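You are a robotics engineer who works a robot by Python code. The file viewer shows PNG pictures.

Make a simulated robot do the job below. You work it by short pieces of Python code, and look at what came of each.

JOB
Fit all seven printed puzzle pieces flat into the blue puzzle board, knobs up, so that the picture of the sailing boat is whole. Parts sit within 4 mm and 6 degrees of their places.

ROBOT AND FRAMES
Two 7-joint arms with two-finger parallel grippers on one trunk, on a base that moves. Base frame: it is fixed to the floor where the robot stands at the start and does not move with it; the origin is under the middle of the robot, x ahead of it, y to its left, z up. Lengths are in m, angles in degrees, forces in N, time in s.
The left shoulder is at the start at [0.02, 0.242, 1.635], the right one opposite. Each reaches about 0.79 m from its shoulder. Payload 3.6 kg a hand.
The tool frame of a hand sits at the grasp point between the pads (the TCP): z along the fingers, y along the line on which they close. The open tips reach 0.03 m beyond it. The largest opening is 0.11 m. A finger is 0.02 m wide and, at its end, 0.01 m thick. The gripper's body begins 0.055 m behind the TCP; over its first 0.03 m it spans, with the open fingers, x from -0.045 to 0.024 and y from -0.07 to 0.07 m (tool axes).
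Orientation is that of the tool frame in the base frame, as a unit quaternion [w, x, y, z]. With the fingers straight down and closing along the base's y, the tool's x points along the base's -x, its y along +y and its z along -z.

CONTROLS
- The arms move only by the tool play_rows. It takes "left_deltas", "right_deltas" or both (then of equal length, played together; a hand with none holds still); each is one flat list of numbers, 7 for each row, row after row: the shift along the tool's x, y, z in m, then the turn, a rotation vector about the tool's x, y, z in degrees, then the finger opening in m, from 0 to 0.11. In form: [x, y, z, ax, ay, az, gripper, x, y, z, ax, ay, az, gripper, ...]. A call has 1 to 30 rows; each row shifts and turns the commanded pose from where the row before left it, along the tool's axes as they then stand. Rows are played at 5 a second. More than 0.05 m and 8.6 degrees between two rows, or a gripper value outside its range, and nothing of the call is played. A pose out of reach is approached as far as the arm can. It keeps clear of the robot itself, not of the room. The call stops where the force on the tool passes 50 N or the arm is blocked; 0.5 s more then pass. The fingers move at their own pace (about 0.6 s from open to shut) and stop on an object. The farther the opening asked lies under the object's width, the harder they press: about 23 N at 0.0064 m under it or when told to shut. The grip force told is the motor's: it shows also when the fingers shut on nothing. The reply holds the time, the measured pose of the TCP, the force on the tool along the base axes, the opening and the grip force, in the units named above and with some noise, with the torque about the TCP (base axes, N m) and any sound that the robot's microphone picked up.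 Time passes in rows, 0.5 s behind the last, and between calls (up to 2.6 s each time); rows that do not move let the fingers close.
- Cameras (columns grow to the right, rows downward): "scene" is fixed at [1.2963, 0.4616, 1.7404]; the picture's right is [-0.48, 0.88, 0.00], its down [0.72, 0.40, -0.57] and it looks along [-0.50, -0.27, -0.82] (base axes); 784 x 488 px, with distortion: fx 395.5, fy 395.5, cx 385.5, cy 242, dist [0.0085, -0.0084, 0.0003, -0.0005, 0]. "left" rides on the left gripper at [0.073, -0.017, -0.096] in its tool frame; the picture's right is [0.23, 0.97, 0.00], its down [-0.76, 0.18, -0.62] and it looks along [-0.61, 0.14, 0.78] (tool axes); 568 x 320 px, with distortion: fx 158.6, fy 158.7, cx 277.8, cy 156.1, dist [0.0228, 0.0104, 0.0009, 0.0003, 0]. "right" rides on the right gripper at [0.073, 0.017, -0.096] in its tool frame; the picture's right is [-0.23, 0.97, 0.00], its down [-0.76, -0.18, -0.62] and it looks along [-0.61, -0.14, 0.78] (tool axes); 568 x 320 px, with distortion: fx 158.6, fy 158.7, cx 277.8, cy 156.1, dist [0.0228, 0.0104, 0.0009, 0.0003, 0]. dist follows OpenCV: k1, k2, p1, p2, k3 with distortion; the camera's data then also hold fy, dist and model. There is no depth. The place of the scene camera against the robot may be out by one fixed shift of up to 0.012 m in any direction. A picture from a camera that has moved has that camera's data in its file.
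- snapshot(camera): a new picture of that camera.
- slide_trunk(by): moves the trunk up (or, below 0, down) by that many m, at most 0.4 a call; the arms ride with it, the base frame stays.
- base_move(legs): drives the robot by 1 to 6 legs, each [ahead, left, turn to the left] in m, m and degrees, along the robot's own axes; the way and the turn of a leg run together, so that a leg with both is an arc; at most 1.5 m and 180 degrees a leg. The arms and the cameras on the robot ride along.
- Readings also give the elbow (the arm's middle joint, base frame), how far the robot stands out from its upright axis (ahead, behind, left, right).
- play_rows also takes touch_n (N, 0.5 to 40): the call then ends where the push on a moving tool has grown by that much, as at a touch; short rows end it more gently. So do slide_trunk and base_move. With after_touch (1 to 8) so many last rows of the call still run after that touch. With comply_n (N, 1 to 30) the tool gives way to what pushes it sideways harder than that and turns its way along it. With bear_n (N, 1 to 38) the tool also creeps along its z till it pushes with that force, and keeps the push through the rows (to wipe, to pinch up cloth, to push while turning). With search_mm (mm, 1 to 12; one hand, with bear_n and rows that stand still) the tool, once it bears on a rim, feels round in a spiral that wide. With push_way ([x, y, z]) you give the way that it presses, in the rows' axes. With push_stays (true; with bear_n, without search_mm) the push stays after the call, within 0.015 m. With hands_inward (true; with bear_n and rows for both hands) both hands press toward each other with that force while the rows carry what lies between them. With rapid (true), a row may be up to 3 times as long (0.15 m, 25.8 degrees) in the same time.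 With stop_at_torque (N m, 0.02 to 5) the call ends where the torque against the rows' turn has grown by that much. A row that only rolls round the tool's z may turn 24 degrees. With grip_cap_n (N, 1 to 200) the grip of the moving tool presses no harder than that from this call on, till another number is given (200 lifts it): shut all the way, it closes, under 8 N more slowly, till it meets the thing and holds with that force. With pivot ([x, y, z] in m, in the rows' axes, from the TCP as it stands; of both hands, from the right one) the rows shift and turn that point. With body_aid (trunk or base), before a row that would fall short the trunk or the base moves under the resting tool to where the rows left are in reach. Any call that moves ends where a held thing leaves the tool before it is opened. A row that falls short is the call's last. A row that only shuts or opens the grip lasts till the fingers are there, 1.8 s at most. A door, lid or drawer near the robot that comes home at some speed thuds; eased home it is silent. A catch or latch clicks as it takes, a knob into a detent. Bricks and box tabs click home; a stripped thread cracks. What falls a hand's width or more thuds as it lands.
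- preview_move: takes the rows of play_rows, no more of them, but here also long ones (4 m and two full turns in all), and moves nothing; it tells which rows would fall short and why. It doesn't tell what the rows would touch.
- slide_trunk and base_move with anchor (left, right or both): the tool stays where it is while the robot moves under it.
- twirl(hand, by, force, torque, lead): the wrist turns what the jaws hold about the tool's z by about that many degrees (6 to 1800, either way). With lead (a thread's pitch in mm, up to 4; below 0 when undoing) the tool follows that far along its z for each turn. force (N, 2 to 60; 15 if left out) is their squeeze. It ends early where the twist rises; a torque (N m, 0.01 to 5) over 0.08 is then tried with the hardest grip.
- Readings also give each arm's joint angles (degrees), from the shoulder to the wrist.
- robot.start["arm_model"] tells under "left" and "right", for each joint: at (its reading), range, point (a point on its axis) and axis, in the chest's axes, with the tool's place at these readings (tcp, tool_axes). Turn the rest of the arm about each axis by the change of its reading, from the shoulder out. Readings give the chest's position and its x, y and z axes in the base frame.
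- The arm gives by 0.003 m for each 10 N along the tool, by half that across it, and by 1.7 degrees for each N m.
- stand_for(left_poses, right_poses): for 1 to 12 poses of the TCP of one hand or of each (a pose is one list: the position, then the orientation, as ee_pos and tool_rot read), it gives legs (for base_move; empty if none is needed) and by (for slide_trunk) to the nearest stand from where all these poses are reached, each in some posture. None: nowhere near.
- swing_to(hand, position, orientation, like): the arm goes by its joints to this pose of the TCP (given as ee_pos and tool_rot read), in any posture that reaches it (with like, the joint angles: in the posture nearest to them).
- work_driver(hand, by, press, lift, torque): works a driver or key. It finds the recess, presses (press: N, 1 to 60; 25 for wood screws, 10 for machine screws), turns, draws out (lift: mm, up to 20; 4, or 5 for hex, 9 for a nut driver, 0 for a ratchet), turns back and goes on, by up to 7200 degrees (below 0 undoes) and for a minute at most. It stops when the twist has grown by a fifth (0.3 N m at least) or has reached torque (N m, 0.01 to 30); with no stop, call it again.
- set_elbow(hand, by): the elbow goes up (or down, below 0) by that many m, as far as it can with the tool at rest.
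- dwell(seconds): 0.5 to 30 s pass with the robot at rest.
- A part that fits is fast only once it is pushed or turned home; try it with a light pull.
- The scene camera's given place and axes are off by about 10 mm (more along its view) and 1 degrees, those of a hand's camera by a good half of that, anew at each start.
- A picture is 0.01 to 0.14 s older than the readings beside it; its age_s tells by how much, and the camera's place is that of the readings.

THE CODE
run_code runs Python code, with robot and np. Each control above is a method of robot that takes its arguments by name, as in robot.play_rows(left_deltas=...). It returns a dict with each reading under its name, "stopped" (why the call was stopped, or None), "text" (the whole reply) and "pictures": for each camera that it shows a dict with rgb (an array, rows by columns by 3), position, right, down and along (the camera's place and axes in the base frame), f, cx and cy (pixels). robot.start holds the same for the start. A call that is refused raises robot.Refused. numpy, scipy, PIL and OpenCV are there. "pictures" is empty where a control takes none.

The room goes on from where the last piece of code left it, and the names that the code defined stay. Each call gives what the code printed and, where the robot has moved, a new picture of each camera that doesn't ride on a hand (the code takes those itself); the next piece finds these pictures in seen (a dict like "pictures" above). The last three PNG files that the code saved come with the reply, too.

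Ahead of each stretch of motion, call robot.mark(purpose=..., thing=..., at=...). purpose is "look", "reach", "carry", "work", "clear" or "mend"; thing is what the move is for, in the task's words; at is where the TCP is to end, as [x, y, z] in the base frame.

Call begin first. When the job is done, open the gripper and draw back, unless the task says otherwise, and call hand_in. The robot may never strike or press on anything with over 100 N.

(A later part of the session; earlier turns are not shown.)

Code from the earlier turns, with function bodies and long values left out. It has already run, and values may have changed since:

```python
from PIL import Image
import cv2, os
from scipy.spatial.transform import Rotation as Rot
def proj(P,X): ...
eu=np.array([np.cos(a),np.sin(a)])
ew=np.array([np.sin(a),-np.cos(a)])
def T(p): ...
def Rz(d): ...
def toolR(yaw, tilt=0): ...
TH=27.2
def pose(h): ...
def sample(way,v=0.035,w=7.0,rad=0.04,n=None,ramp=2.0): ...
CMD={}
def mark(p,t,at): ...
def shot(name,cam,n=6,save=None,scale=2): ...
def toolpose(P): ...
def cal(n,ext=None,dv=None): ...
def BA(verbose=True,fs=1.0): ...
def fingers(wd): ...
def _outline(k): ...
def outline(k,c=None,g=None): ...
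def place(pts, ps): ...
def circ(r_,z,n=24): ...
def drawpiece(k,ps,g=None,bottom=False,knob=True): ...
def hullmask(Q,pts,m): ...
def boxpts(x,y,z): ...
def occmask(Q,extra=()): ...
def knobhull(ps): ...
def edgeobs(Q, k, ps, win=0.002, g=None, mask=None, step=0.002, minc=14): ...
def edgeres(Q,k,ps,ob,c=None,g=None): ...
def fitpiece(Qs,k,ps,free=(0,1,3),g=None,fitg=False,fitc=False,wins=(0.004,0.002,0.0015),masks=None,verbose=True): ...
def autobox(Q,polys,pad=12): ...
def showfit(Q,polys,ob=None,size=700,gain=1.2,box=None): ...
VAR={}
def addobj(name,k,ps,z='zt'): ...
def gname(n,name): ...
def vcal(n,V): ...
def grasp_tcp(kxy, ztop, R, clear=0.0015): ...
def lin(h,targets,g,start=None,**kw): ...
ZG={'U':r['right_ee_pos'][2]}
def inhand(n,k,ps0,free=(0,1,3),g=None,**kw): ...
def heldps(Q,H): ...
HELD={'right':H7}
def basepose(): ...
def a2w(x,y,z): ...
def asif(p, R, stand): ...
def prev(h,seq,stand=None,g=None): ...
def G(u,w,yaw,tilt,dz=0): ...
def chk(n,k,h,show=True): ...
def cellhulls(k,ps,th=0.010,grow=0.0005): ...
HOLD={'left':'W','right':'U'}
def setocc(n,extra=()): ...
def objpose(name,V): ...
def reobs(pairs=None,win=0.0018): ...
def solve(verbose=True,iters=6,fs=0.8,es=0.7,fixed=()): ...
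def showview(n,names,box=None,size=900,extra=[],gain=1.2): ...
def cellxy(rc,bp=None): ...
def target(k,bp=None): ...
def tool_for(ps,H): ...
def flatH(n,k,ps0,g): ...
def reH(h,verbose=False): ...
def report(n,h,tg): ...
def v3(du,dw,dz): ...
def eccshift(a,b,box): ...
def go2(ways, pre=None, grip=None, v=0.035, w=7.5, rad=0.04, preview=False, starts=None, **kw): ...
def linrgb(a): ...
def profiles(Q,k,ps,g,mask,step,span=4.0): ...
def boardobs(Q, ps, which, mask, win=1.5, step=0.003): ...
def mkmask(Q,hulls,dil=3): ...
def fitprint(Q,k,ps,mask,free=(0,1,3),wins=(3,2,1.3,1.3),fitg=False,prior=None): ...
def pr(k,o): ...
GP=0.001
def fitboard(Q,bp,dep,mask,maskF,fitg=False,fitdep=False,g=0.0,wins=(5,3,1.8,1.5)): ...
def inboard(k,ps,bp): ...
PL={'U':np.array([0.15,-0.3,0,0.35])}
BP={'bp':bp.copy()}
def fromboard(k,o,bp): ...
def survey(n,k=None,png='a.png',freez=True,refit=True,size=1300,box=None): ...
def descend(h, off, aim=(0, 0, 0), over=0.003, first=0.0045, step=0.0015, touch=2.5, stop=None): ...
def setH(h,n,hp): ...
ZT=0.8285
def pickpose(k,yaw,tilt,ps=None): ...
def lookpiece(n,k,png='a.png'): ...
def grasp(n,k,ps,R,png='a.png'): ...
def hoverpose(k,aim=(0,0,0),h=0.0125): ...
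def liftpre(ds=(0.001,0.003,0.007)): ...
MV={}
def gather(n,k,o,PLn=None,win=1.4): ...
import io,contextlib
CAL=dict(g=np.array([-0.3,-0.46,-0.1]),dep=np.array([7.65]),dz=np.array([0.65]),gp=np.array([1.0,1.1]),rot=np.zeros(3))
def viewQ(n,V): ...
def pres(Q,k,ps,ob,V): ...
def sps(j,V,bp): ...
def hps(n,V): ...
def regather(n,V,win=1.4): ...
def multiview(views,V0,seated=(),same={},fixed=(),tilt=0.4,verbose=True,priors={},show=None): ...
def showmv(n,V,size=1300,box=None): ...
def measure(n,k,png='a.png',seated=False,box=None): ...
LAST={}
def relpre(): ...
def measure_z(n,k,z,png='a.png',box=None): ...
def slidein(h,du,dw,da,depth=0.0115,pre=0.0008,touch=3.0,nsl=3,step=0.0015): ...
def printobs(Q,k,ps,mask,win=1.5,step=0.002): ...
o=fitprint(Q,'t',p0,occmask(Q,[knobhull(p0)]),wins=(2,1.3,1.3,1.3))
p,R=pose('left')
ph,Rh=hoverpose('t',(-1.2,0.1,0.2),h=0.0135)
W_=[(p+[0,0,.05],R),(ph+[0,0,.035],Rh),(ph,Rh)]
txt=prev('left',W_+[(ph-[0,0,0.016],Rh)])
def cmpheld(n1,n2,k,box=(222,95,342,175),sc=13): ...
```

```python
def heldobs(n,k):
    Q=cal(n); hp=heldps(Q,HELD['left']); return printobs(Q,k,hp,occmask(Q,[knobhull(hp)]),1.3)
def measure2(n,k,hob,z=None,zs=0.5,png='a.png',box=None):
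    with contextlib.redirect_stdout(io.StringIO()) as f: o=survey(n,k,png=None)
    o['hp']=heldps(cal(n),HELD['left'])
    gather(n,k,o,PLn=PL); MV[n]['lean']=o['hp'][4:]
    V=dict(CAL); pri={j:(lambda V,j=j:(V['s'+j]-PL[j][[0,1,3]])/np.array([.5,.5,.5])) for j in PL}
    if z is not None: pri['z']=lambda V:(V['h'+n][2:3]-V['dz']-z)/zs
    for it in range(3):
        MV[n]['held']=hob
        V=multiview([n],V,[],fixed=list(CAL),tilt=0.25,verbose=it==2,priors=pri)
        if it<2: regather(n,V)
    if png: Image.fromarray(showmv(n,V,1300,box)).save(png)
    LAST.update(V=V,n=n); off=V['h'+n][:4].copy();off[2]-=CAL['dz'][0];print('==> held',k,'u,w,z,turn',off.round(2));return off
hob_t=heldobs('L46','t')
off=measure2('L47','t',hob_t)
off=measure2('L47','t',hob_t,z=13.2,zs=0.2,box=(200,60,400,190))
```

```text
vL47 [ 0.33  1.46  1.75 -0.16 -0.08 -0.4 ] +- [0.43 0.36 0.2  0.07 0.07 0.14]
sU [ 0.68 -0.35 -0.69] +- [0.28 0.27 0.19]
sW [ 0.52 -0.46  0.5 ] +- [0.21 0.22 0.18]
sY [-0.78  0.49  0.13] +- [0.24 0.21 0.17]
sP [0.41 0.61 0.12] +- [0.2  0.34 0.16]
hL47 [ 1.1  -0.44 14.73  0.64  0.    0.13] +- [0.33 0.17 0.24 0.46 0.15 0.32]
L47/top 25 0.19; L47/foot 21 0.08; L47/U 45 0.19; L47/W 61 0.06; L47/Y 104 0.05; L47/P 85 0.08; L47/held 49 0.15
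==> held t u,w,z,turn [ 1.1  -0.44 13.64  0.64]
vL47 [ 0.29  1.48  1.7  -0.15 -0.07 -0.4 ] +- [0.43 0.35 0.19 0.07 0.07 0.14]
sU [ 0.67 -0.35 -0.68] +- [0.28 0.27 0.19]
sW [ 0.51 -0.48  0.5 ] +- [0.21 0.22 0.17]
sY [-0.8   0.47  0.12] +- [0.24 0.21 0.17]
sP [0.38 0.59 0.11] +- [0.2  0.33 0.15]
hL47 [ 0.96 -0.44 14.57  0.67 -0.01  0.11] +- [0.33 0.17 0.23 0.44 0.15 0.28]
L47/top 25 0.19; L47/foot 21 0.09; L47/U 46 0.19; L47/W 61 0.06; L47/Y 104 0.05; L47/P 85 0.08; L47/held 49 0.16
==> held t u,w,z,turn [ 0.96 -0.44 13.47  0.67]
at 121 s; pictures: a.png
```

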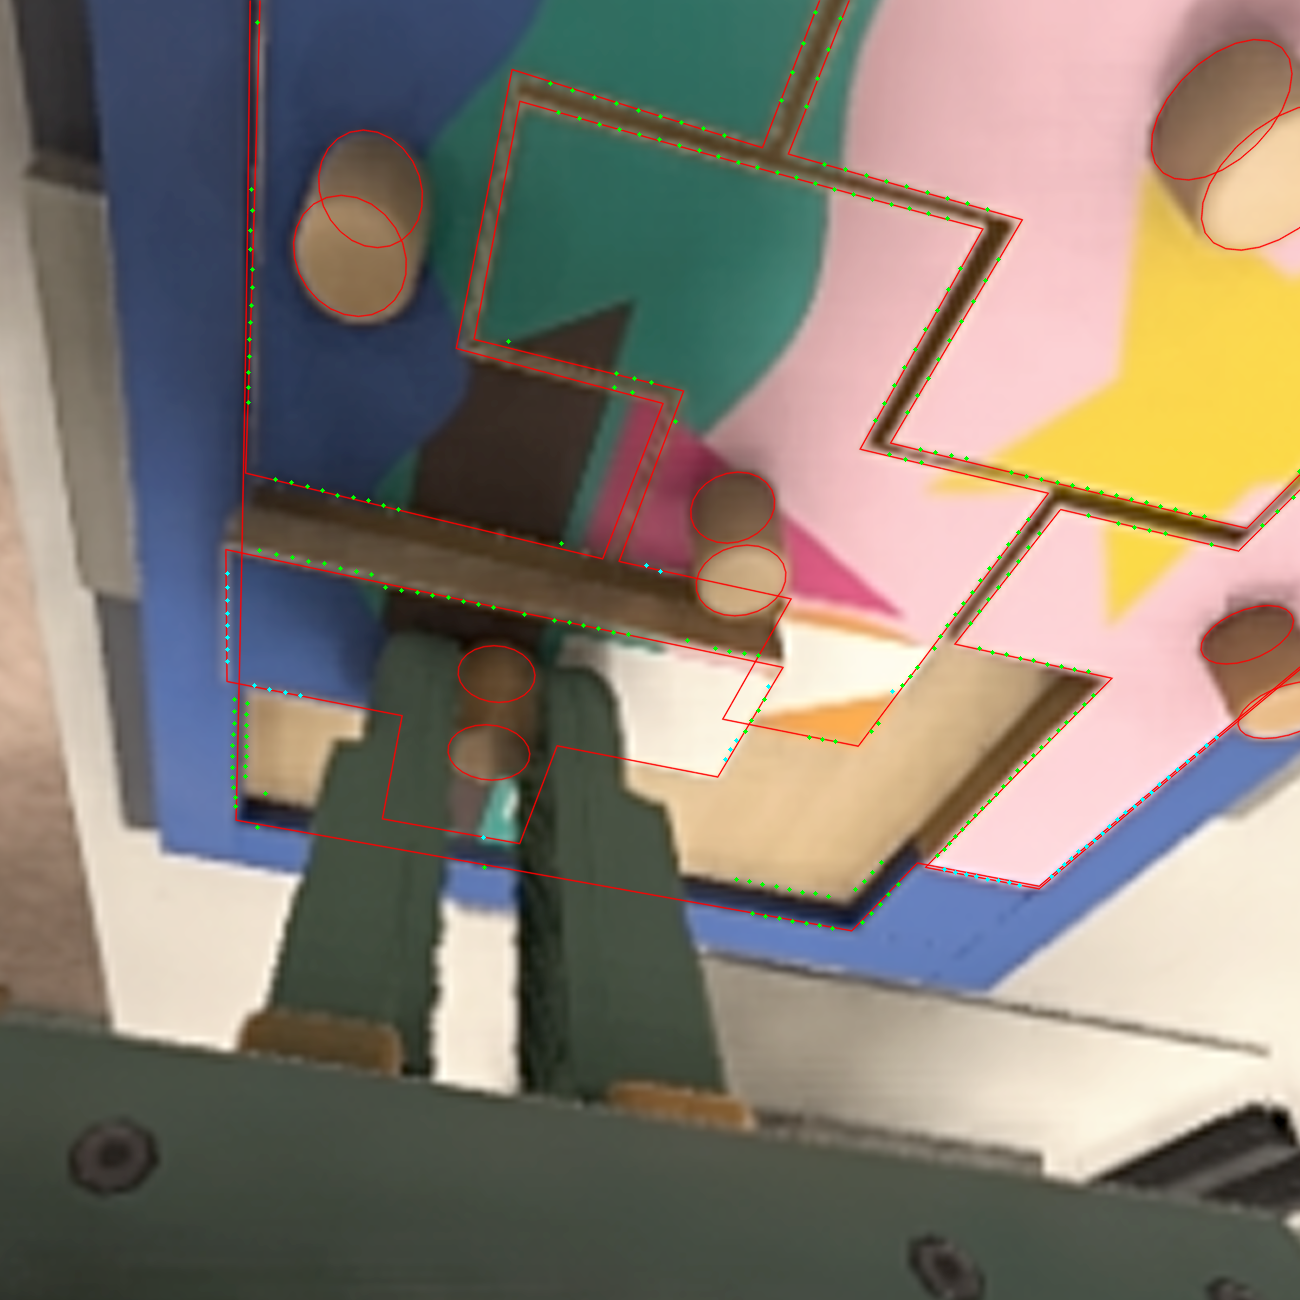

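```python
p,R=pose('left')
mark('carry','small T-shaped puzzle piece into the board',p+v3(-0.0007,0.0004,-0.0132))
r=descend('left',np.array([0.96,-0.44,13.3,0.67]),aim=(0.3,-0.02,0.1))
shot('L48','left',n=12)
z=(pose('left')[0][2]-ZG['t']-0.0094)*1000; print('z',z)
off=measure2('L48','t',hob_t,z=z,zs=0.3,box=(200,60,400,190))
```

```text
t 123.8 stopped: stopped in row 9 (left hand): the force on the tool changed by as much as was asked; the commanded pose now lies on the row's line, as far along as the tool got
left T [0.685  0.0757 0.8698] yaw 179.7 tilt 14.9 F [-0.2, -0.1, 0.6] w 0.0104 g 22.3 elbowT [ 0.977 -0.083  1.068] q [23.3, 29.5, -60.4, 107.6, 67.7, -94.1, -2.2]
right T [ 0.3073 -0.02    0.9081] yaw -75.0 tilt 15.1 F [0.1, -0.5, 0.2] w 0.0197 g 0.1 elbowT [ 0.081 -0.231  1.202] q [-23.0, 67.9, -29.6, 136.5, 41.2, -72.6, 66.6]
base T [ 0.6021 -0.2325] -90.1 chest [0.7309, 0.6667, 1.3316] out [0.363, 0.312, 0.445, 0.601]
["left joints allow a turn about the tool's z of: [180.0, -200.0]", 'stops so far: 1', "stopped in row 9 (left hand): the force on the tool changed by as much as was asked; the commanded pose now lies on the row's line, as far along as the tool got"]
z 0.40000000000003055
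vL48 [ 0.71  0.54  0.84 -0.15 -0.24 -0.18] +- [0.4  0.31 0.19 0.07 0.06 0.13]
sU [ 0.74 -0.31 -0.61] +- [0.28 0.22 0.21]
sW [ 0.7  -0.43  0.44] +- [0.21 0.2  0.16]
sY [-0.73  0.52  0.12] +- [0.23 0.18 0.16]
sP [0.46 0.67 0.1 ] +- [0.2  0.3  0.14]
hL48 [ 0.5  -0.01  1.22  0.18  0.01  0.25] +- [0.32 0.15 0.24 0.58 0.15 0.56]
L48/top 30 0.08; L48/foot 26 0.08; L48/U 35 0.17; L48/W 60 0.05; L48/Y 106 0.07; L48/P 90 0.11; L48/held 49 0.17
==> held t u,w,z,turn [ 0.5  -0.01  0.12  0.18]
at 124 s; pictures: scene, a.png
```

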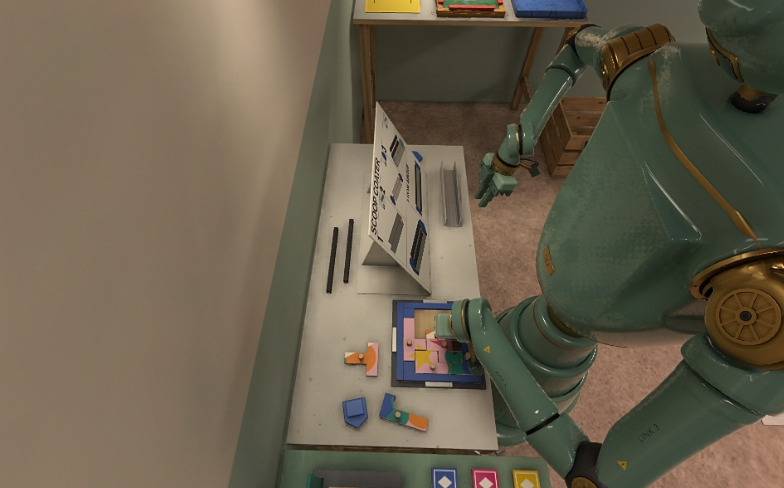

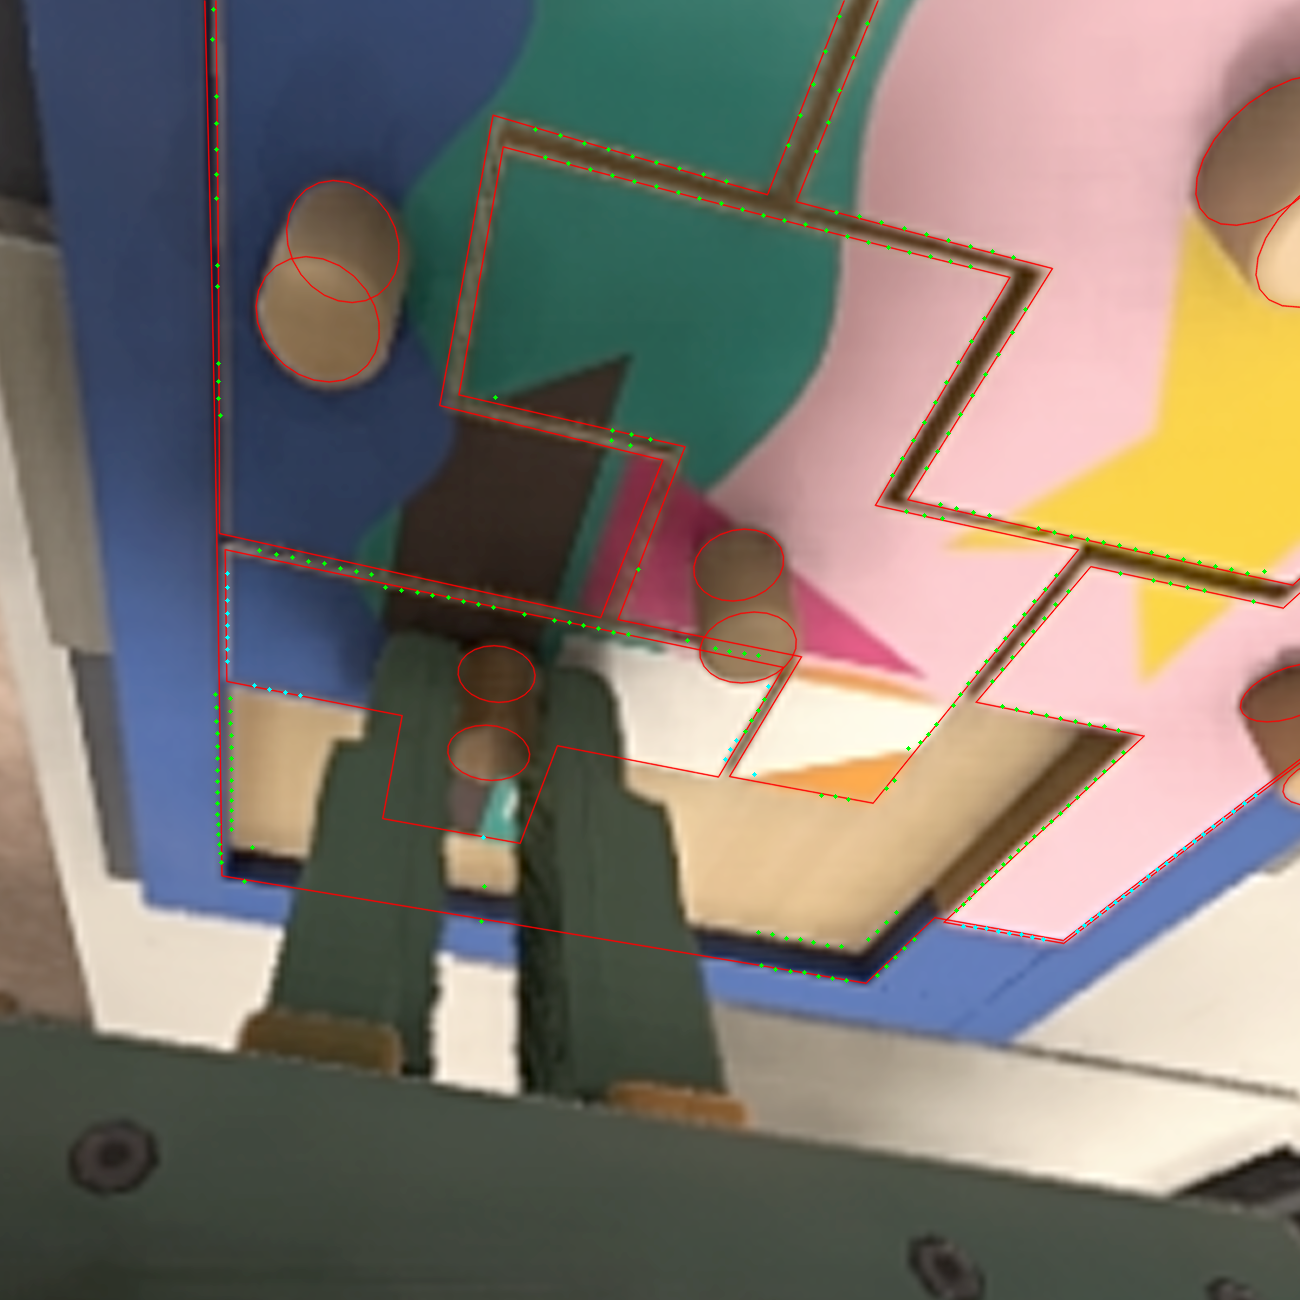

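```python
PL['t']=np.array([0.5,-0.01,1.0,0.18]); PL['P']=np.array([0.48,0.3,1.0,0.25]); PL['W']=np.array([0.65,-0.55,1.0,0.55]); PL['U']=np.array([0.65,-0.3,1.0,-0.3]); PL['Y']=np.array([-0.65,0.45,1.0,0.15])
print([(j['at'],j['range']) for j in robot.start['arm_model']['left']['joints']] if 'joints' in robot.start['arm_model']['left'] else robot.start['arm_model']['left'])
p,R=pose('left')
for yaw,tilt in [(-270,0),(-270,6),(-260,6),(-250,0),(-180,0)]:
    pK,RK=pickpose('T',yaw,tilt)
    tgt=fromboard('T',[0,0,0,0],BP['bp']); Rp=toolR(TH+yaw+180,tilt); pp=tgt[:3]+(Rz(180)@(pK-np.r_[objpose('T0',VAR)[:2],0.827]))
    Rm=toolR(TH+yaw+90,tilt)
    print(yaw,tilt,prev('left',[(p+[0,0,.04],R),(pK+[0,0,.04],RK),(pK,RK),(pK+[0,0,.05],RK),((pK+pp)/2+[0,0,.05],Rm),(pp+[0,0,.045],Rp),(pp,Rp)]))
```

```text
{'at': [4.69, -4.52, -3.84, 89.26, 34.3, -115.66, 42.39], 'range': [[-66.0, 170.0], [-23.0, 147.0], [-147.0, 147.0], [2.0, 144.0], [-164.0, 164.0], [-164.0, 164.0], [-172.0, 172.0]], 'point': [[0.0195, 0.1737, 0.0003], [0.0195, 0.2417, 0.0003], [0.0272, 0.2343, -0.0927], [0.0741, 0.2151, -0.3072], [0.1678, 0.2066, -0.3293], [0.3626, 0.1934, -0.3148], [0.3626, 0.1934, -0.3698]], 'axis': [[0.0, -1.0, 0.0], [0.9966, 0.0, 0.0821], [-0.0818, 0.0788, 0.9935], [-0.0731, -0.9947, 0.0729], [-0.9949, 0.0677, -0.0743], [-0.5836, -0.6396, 0.5003], [0.0003, 0.0, 1.0]], 'slides': [False, False, False, False, False, False, False], 'tcp': [0.3626, 0.1934, -0.5048], 'tool_axes': [[-1.0, 0.0, 0.0003], [0.0, 1.0, 0.0], [-0.0003, 0.0, -1.0]]}
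-270 0 every row is in reach
-270 6 every row is in reach
-260 6 every row is in reach
-250 0 every row is in reach
-180 0 left hand would fall short: row 6 (row 6: the arm would meet the robot's body; short by 0.004 m and 4.0 degrees; another posture of the arm reaches the last pose; with body_aid the robot looks for a place from which the rows are in reach)
at 124 s; pictures: scene
```

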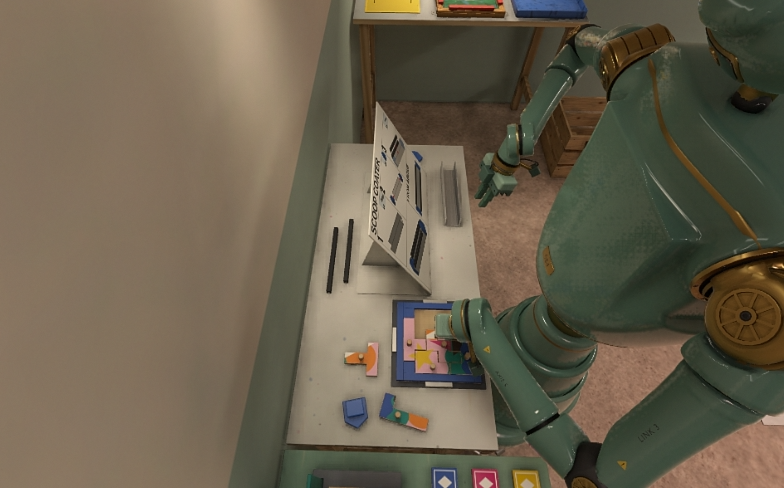

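```python
p,R=pose('left'); pK,RK=pickpose('T',-268,0)
W_=[(p+[0,0,.04],R),(pK+[0,0,.05]+v3(-0.006,-0.025,0),toolR(TH-260,1.5)),(pK+[0,0,.03],RK)]
go2({'left':W_},relpre(),w=8.2,grip={'left':0.026},preview=True)
mark('reach','big T-shaped puzzle piece (orange sail)',pK)
r=go2({'left':W_},relpre(),w=8.2,grip={'left':0.026}); HOLD['left']=None
ps_T=lookpiece('L49','T')
Image.fromarray(np.clip(cal('L49')['rgb'],0,255).astype(np.uint8)).resize((1420,800),Image.BICUBIC).save('b.png')
```

```text
16 rows every row is in reach
t 127.7 stopped: None
left T [0.7443 0.2907 0.8911] yaw 91.7 tilt 0.2 F [0.0, 0.3, 0.4] w 0.0256 g 0.1 elbowT [0.895 0.05  1.143] q [53.0, 14.0, -62.7, 57.7, 79.3, -97.3, -111.3]
right T [ 0.3073 -0.0198  0.908 ] yaw -75.0 tilt 15.1 F [-0.6, 0.7, 0.8] w 0.0197 g 0.2 elbowT [ 0.081 -0.231  1.202] q [-23.0, 67.9, -29.6, 136.5, 41.2, -72.6, 66.6]
base T [ 0.6021 -0.2325] -90.1 chest [0.731, 0.6664, 1.3316] out [0.622, 0.312, 0.37, 0.601]
["left joints allow a turn about the tool's z of: [60.0, -310.0]", 'stops so far: 1']
T [0.742  0.2897 0.8275] rel 179.17 [] g 1.00 n 49 mad 0.106 sd [0.11 0.13 0.27 3.  ]
T free z [0.7419 0.2895 0.8269] rel 179.09 [] g 1.00 n 51 mad 0.081 sd [0.15 0.19 0.61 0.27 3.  ]
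at 128 s; pictures: scene, a.png, b.png
```

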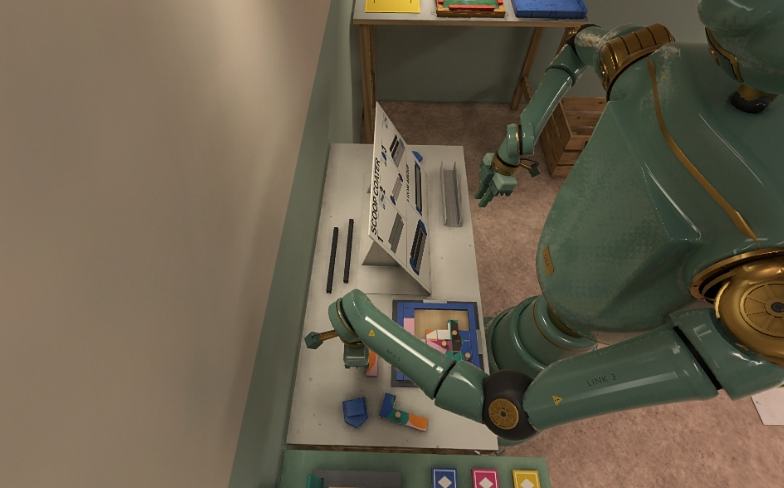

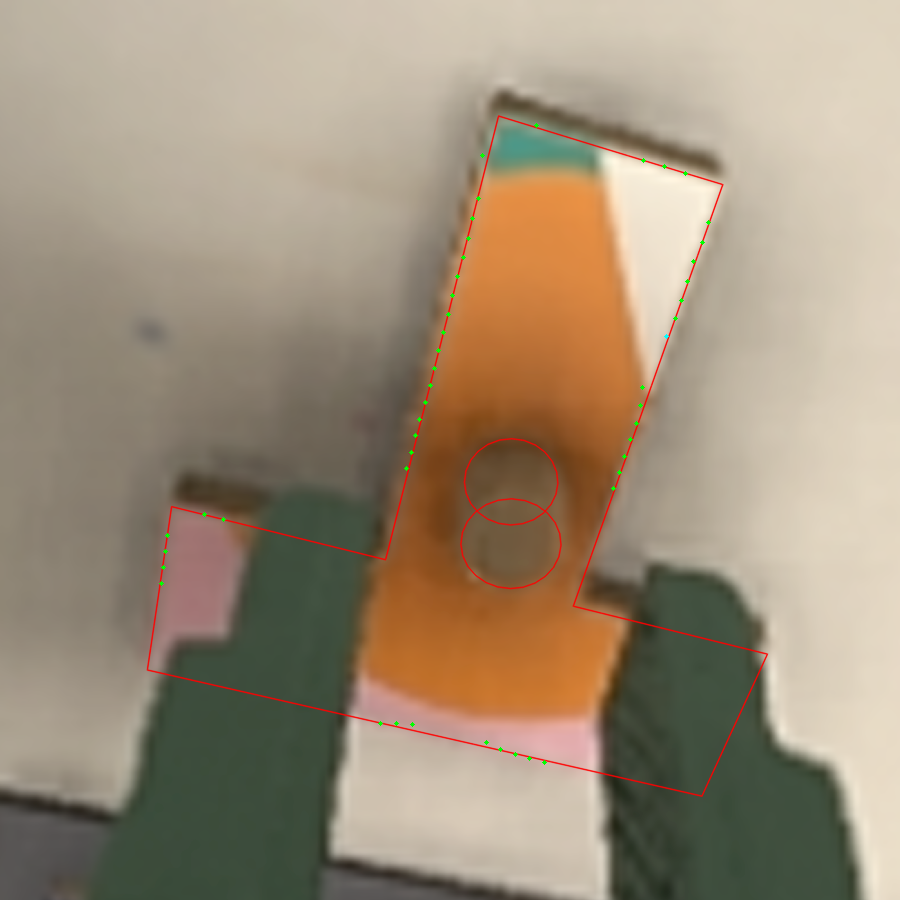

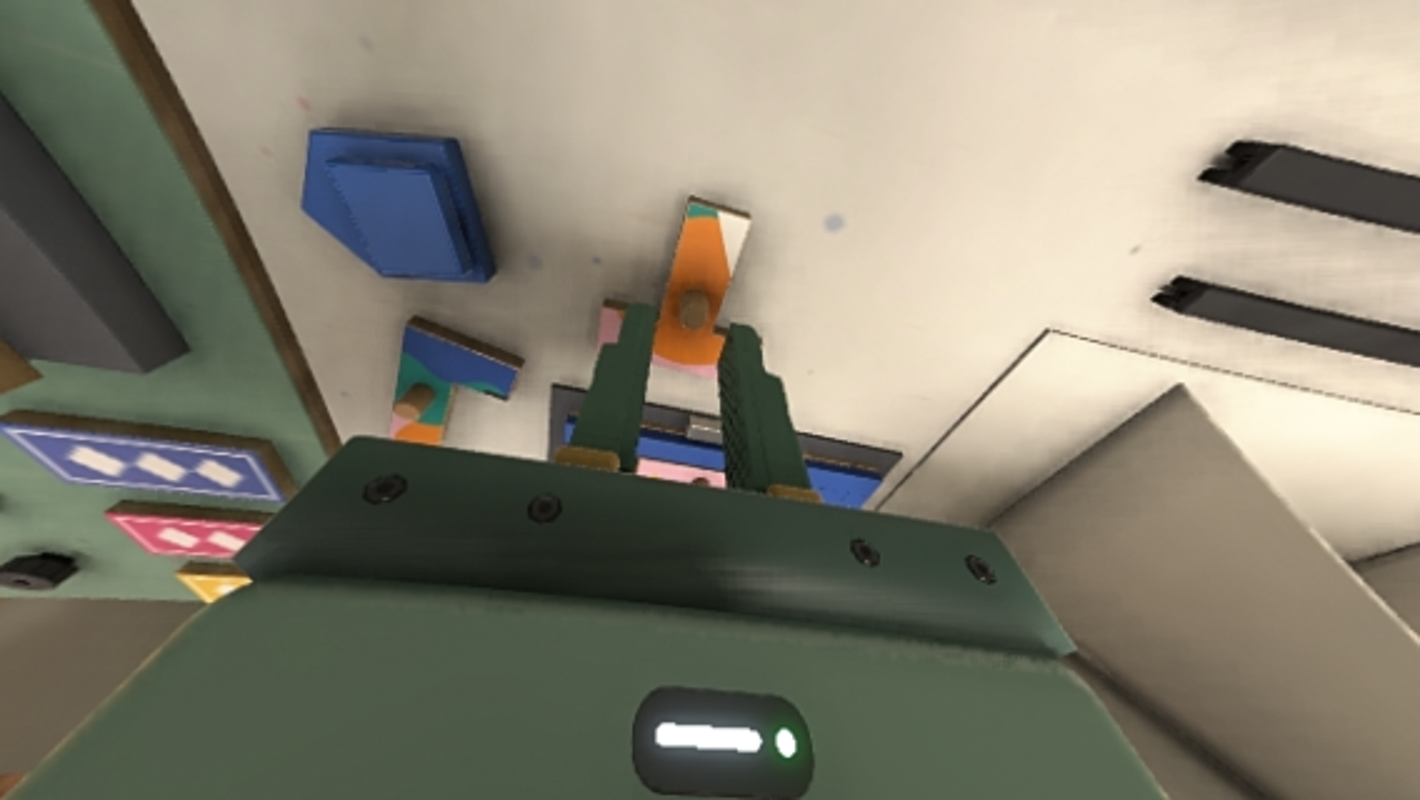

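```python
res_=pose('left')[0]-CMD['left'][0]; print(res_@np.c_[eu,ew]*1000 if len(eu)==3 else res_[:2]@np.c_[eu,ew]*1000, res_[2])
ps=ps_T.copy(); ps[:2]+=0.5*res_[:2]
mark('reach','big T-shaped puzzle piece (orange sail)',grasp_tcp(ps_T[:2],ZT,RK,clear=0.0015))
r=grasp('L50','T',ps,RK)
```

```text
[2.8004 0.6564] 0.0010999999999999899
t 129.9 stopped: None
left T [0.7405 0.2888 0.8597] yaw 92.3 tilt 0.2 F [0.9, -0.1, 1.8] w 0.0107 g 23.3 elbowT [0.882 0.051 1.136] q [51.9, 10.8, -63.3, 49.9, 75.7, -90.7, -116.3]
right T [ 0.3074 -0.0199  0.908 ] yaw -75.0 tilt 15.1 F [-0.1, -0.1, 0.1] w 0.0197 g 0.0 elbowT [ 0.081 -0.231  1.202] q [-23.0, 67.9, -29.6, 136.5, 41.2, -72.6, 66.6]
base T [ 0.6021 -0.2325] -90.1 chest [0.731, 0.6666, 1.3316] out [0.621, 0.312, 0.353, 0.601]
['left_mean force: [0.23, 0.08, 1.88]', 'right_mean force: [0.08, 0.02, -0.14]', "left joints allow a turn about the tool's z of: [50.0, -310.0]", 'stops so far: 1']
T [0.7409 0.289  0.827 ] rel 178.80 [0. 0.] g 1.00 n 40 mad 0.062 sd [0.07 0.1  0.15 3.  ]
T free z [0.7409 0.289  0.8269] rel 178.79 [0. 0.] g 1.00 n 40 mad 0.053 sd [0.1  0.16 0.34 0.16 3.  ]
in hand [ 0.0001 -0.      0.0323]
at 130 s; pictures: scene, a.png
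```

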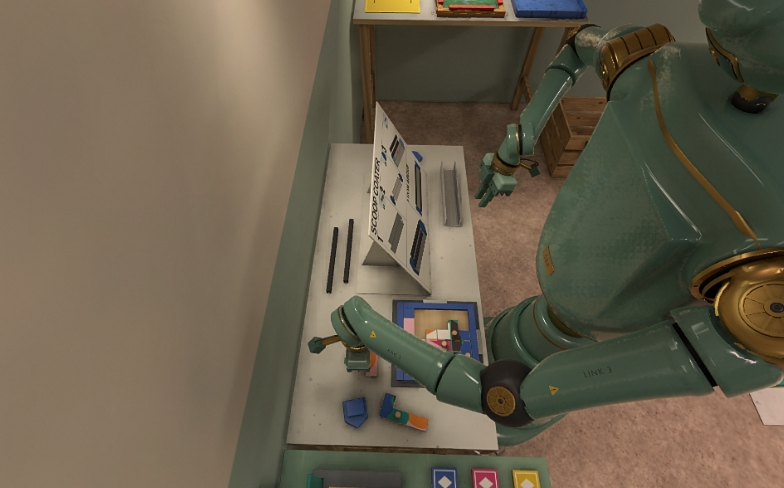

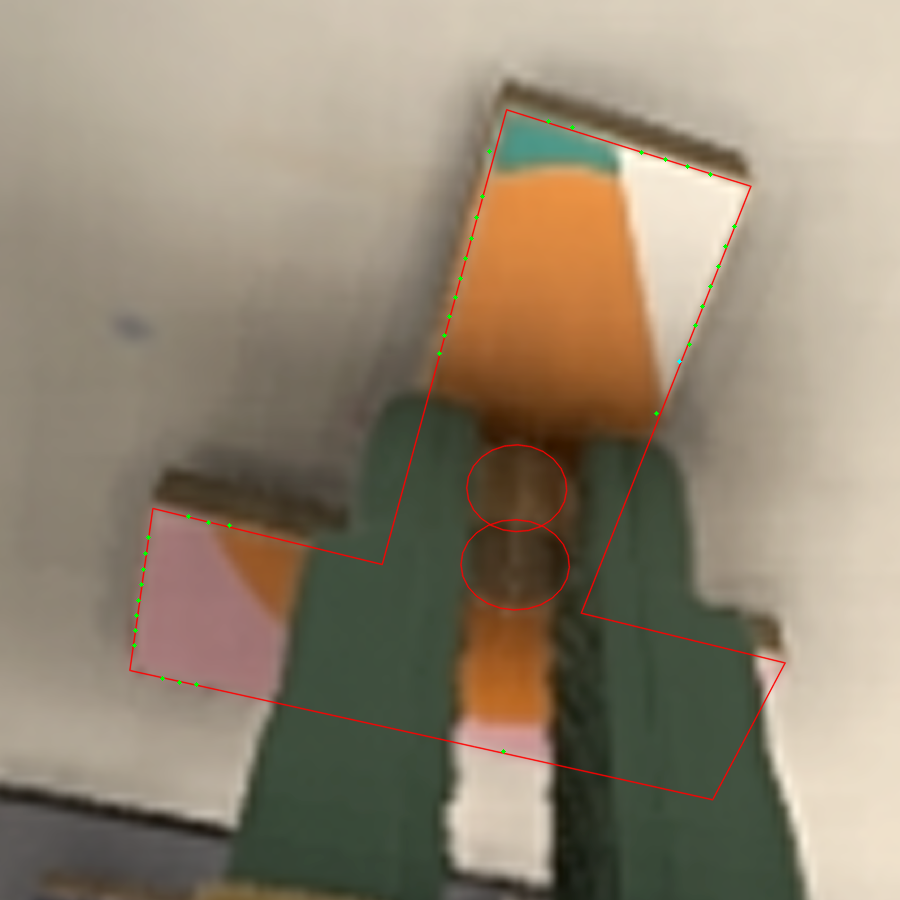

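```python
hob_T=heldobs('L50','T')
p,R=pose('left'); ph,Rh=hoverpose('T',(-0.1,-0.2,0.0),h=0.0135)
print(T(ph))
tot=np.degrees(Rot.from_matrix(Rh@(Rz(90)@R).T).as_rotvec()[2])+90; print(tot)
W_=[(p+[0,0,.048],Rz(22)@R),((p+ph)/2*[1,1,0]+[0,0,0.917],Rz(100)@R),(ph+[0,0,.032],Rz(-5)@Rh),(ph,Rh)]
go2({'left':W_},liftpre(),w=8.3,preview=True)
S_=sample([liftpre()['left'][-1][:2]]+W_,0.035,8.3,0.04)
for a,b in S_: print(T(a).round(3), round(np.degrees(Rot.from_matrix(b@Rh.T).as_rotvec()[2]),1))
```

```text
[0.6562 0.1281 0.8823]
181.5493588194842
28 rows every row is in reach
[0.74  0.289 0.87 ] -179.6
[0.74  0.289 0.882] -173.6
[0.74  0.288 0.894] -165.6
[0.737 0.283 0.901] -157.7
[0.734 0.277 0.906] -149.7
[0.73  0.27  0.908] -141.8
[0.726 0.262 0.91 ] -133.8
[0.722 0.254 0.912] -125.9
[0.718 0.246 0.913] -117.9
[0.714 0.238 0.914] -110.0
[0.709 0.23  0.914] -102.0
[0.705 0.221 0.915] -94.1
[0.701 0.213 0.915] -86.1
[0.696 0.205 0.916] -78.2
[0.692 0.196 0.916] -70.2
[0.688 0.188 0.916] -62.3
[0.683 0.18  0.916] -54.3
[0.679 0.171 0.916] -46.4
[0.675 0.163 0.915] -38.4
[0.67  0.155 0.915] -30.5
[0.666 0.147 0.914] -22.5
[0.662 0.139 0.911] -14.6
[0.658 0.131 0.906] -6.6
[0.656 0.128 0.891] -1.3
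[0.656 0.128 0.882] 0.0
at 130 s; pictures: scene
```

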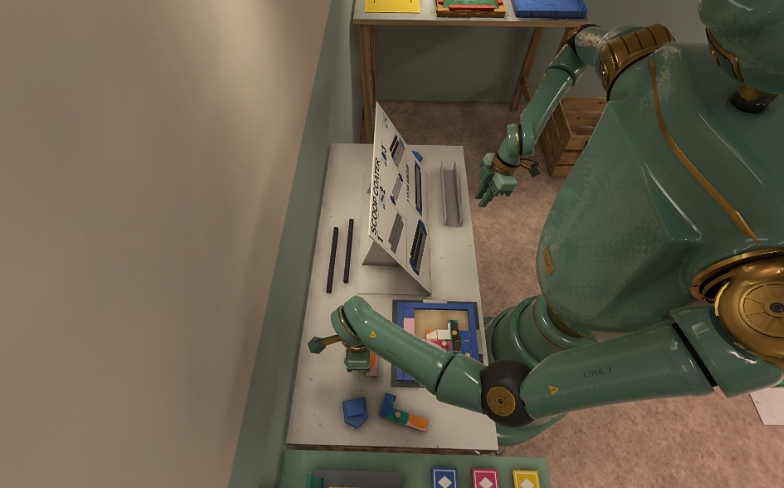

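```python
mark('carry','big T-shaped puzzle piece into the board',ph-[0,0,0.0135])
r=go2({'left':W_},liftpre(),w=8.3)
shot('L51','left',n=12)
z=(pose('left')[0][2]-ZG['T']-0.0094)*1000; print('z',z)
off=measure2('L51','T',hob_T,z=z,zs=0.3,box=(170,20,400,200))
cmpheld('L50','L51','T',box=(232,75,332,175),sc=8)
```

```text
t 136.0 stopped: None
left T [0.6566 0.1274 0.8807] yaw -86.5 tilt 0.4 F [0.0, -0.7, -0.8] w 0.0107 g 23.0 elbowT [ 0.892 -0.038  1.064] q [30.7, 13.3, -59.0, 92.8, 71.0, -119.1, 102.1]
right T [ 0.3073 -0.0199  0.908 ] yaw -75.0 tilt 15.1 F [0.1, -1.2, 0.2] w 0.0197 g 0.1 elbowT [ 0.081 -0.231  1.202] q [-23.0, 67.9, -29.7, 136.4, 41.1, -72.6, 66.6]
base T [ 0.6021 -0.2325] -90.1 chest [0.7309, 0.6674, 1.3317] out [0.416, 0.312, 0.359, 0.601]
["left joints allow a turn about the tool's z of: [280.0, -80.0]", 'stops so far: 1']
z 11.600000000000017
vL51 [-0.31 -0.93  0.63  0.06  0.   -0.31] +- [0.53 0.91 0.43 0.17 0.2  0.15]
sU [ 1.28  0.25 -0.33] +- [0.68 0.97 0.5 ]
sW [ 0.62 -1.67  0.45] +- [0.36 1.01 0.52]
sY [-0.65  0.45  0.15] +- [0.5 0.5 0.5]
sP [2.   1.07 0.56] +- [0.65 0.97 0.63]
st [ 0.6  -0.62  0.66] +- [0.34 0.96 0.42]
hL51 [ -7.77  -0.21 -52.27   0.37  -0.01   0.01] +- [0.21 1.   0.59 0.23 0.15 0.15]
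L51/top 16 0.10; L51/foot 9 0.57; L51/U 3 0.05; L51/W 5 0.15; L51/P 7 0.12; L51/t 7 0.03; L51/held 40 0.09
==> held T u,w,z,turn [ -7.77  -0.21 -53.36   0.37]
at 136 s; pictures: scene, a.png, b.png
```

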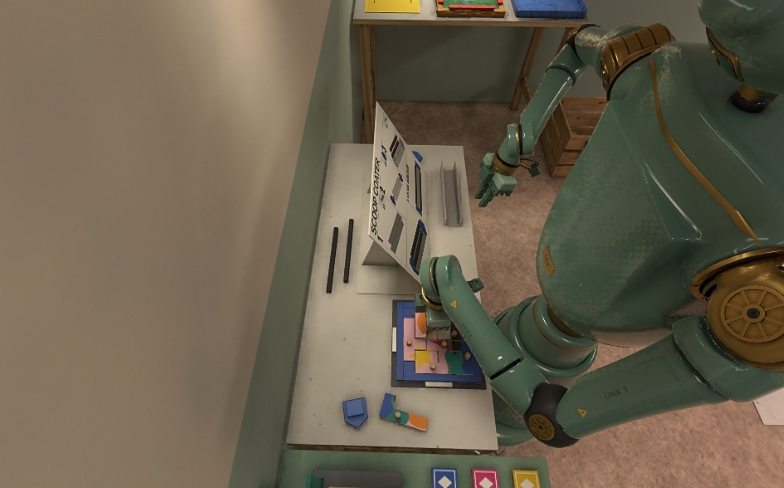

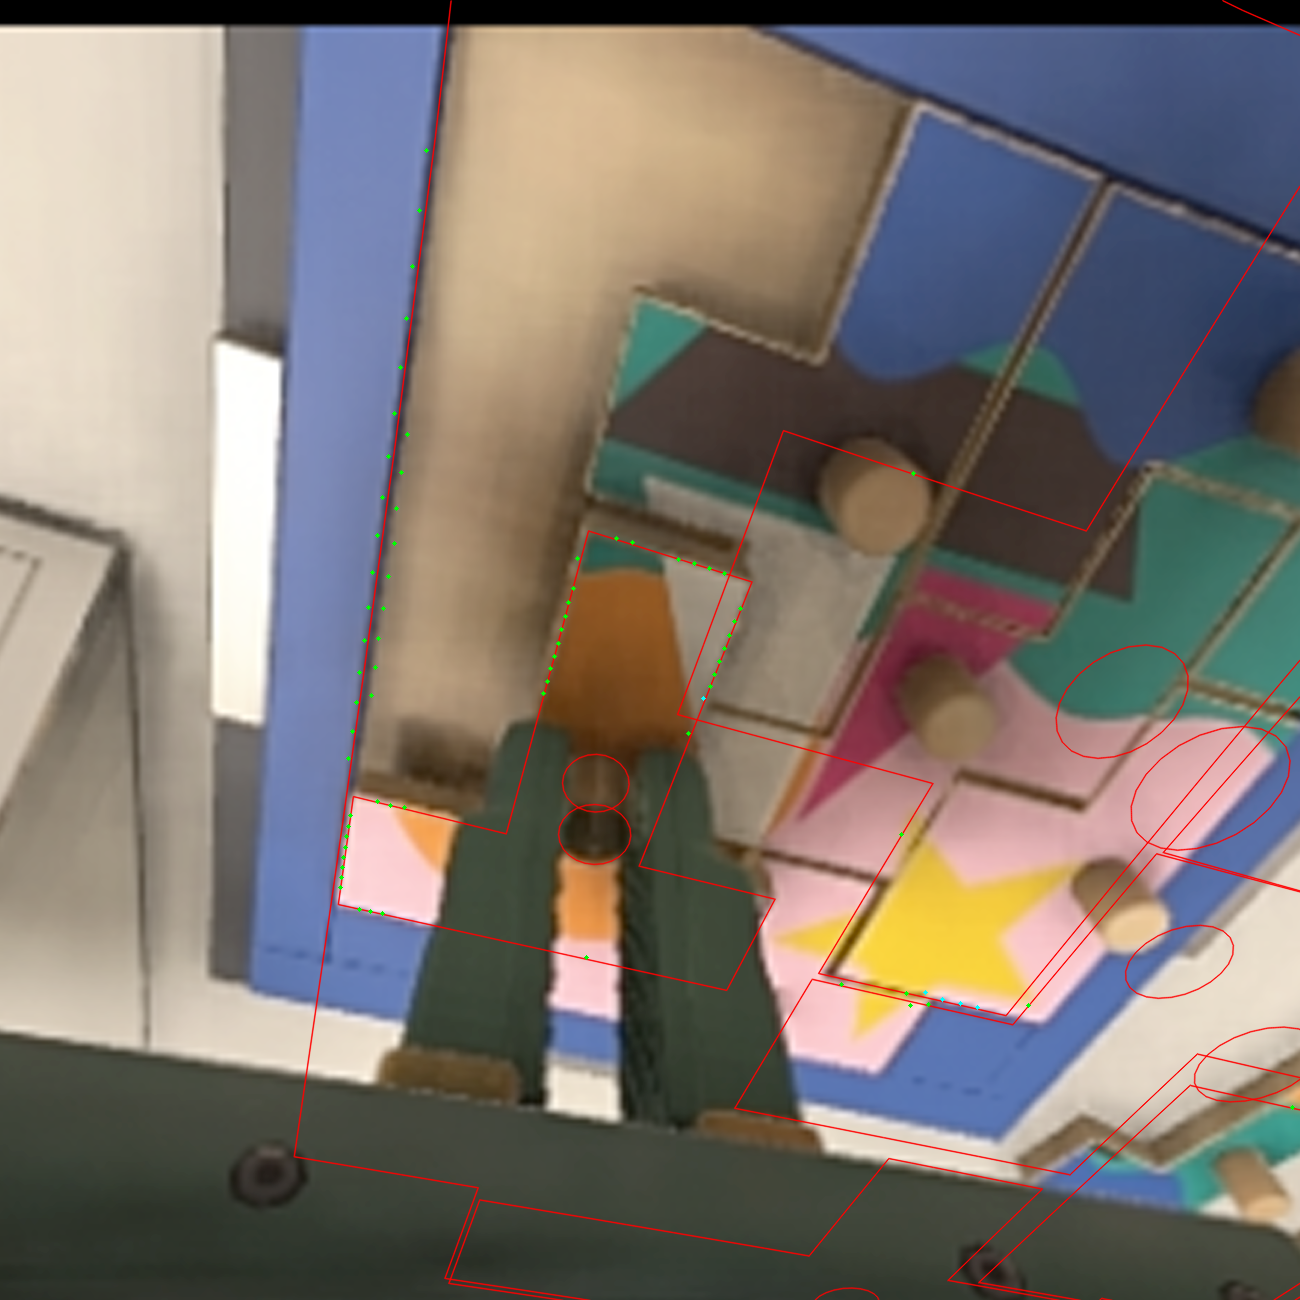

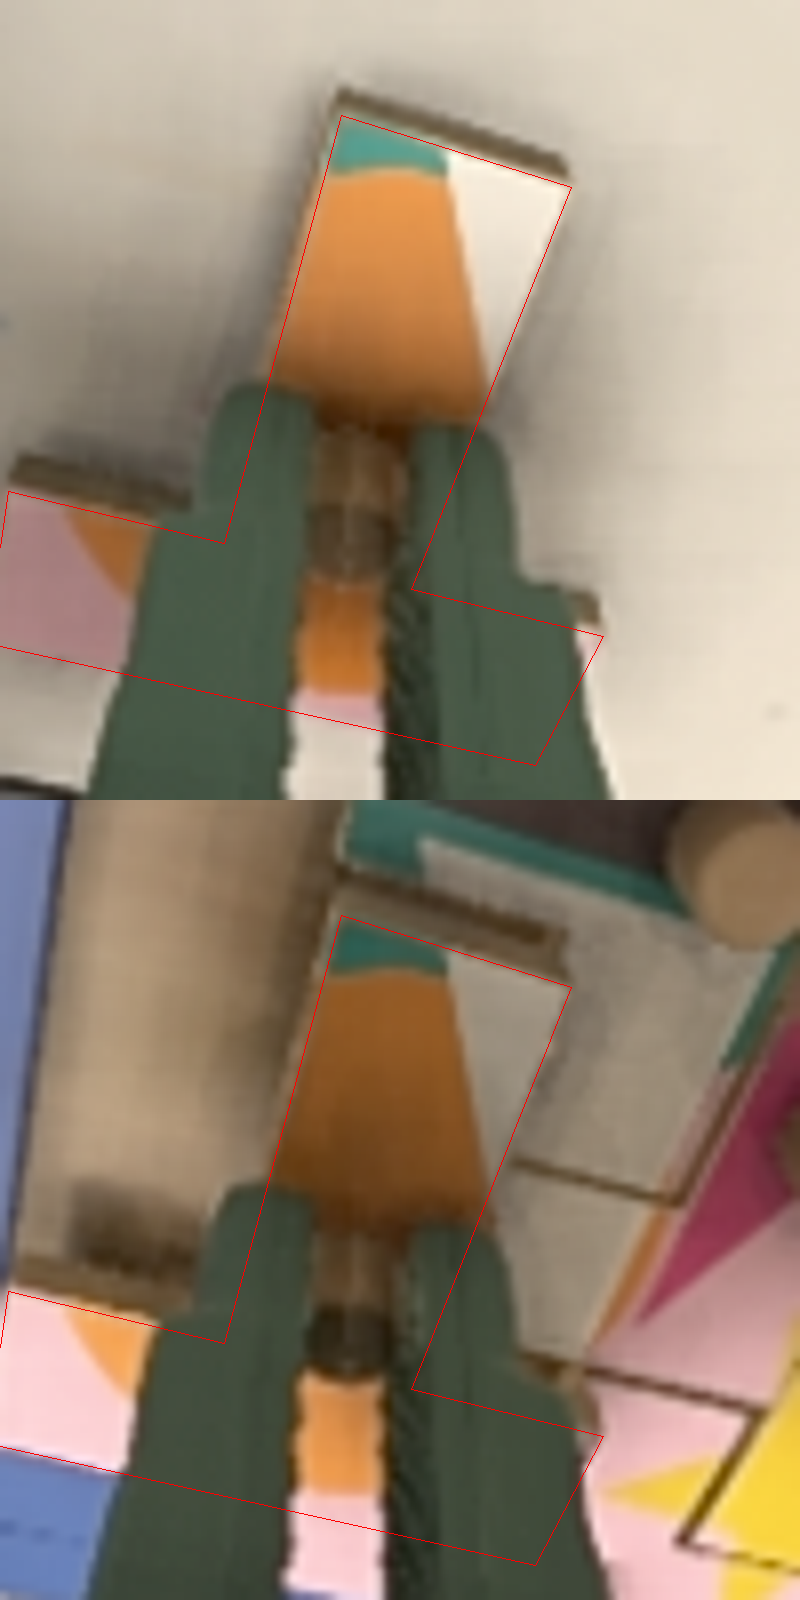

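```python
def measure3(n,k,hob,z=None,zs=0.5,png='a.png',box=None,win0=3.0,verbose=True):
    o={'bp':BP['bp'].copy()}
    if k: o['hp']=heldps(cal(n),HELD['left'])
    gather(n,k,o,PLn=PL,win=win0)
    if k: MV[n]['lean']=o['hp'][4:]
    V=dict(CAL); pri={j:(lambda V,j=j:(V['s'+j]-PL[j][[0,1,3]])/np.array([.5,.5,.5])) for j in PL}
    if z is not None: pri['z']=lambda V:(V['h'+n][2:3]-V['dz']-z)/zs
    for it in range(4):
        if k: MV[n]['held']=hob
        V=multiview([n],V,[],fixed=list(CAL),tilt=0.25,verbose=verbose and it==3,priors=pri)
        if it<3: regather(n,V)
    if png: Image.fromarray(showmv(n,V,1300,box)).save(png)
    LAST.update(V=V,n=n)
    if k:
        off=V['h'+n][:4].copy();off[2]-=CAL['dz'][0];print('==> held',k,'u,w,z,turn',off.round(2));return off
off=measure3('L51','T',hob_T,z=z,zs=0.3,box=(170,10,400,200))
```

```text
vL51 [ 1.25  0.06  1.37 -0.08  0.05 -0.39] +- [0.3  0.3  0.28 0.1  0.1  0.08]
sU [ 0.35 -0.65  0.43] +- [0.17 0.14 0.12]
sW [ 0.5  -1.14  0.69] +- [0.17 0.18 0.22]
sY [-0.53  0.06  0.55] +- [0.23 0.22 0.32]
sP [ 0.88 -0.12  0.26] +- [0.16 0.21 0.17]
st [ 0.46 -0.31  0.28] +- [0.13 0.12 0.18]
hL51 [ 1.77  0.12 13.05 -0.   -0.04  0.02] +- [0.1  0.21 0.42 0.16 0.17 0.15]
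L51/top 30 0.07; L51/foot 10 0.35; L51/U 68 0.15; L51/W 54 0.10; L51/Y 27 0.06; L51/P 81 0.08; L51/t 40 0.11; L51/held 40 0.05
==> held T u,w,z,turn [ 1.77  0.12 11.96 -0.  ]
at 136 s; pictures: a.png
```

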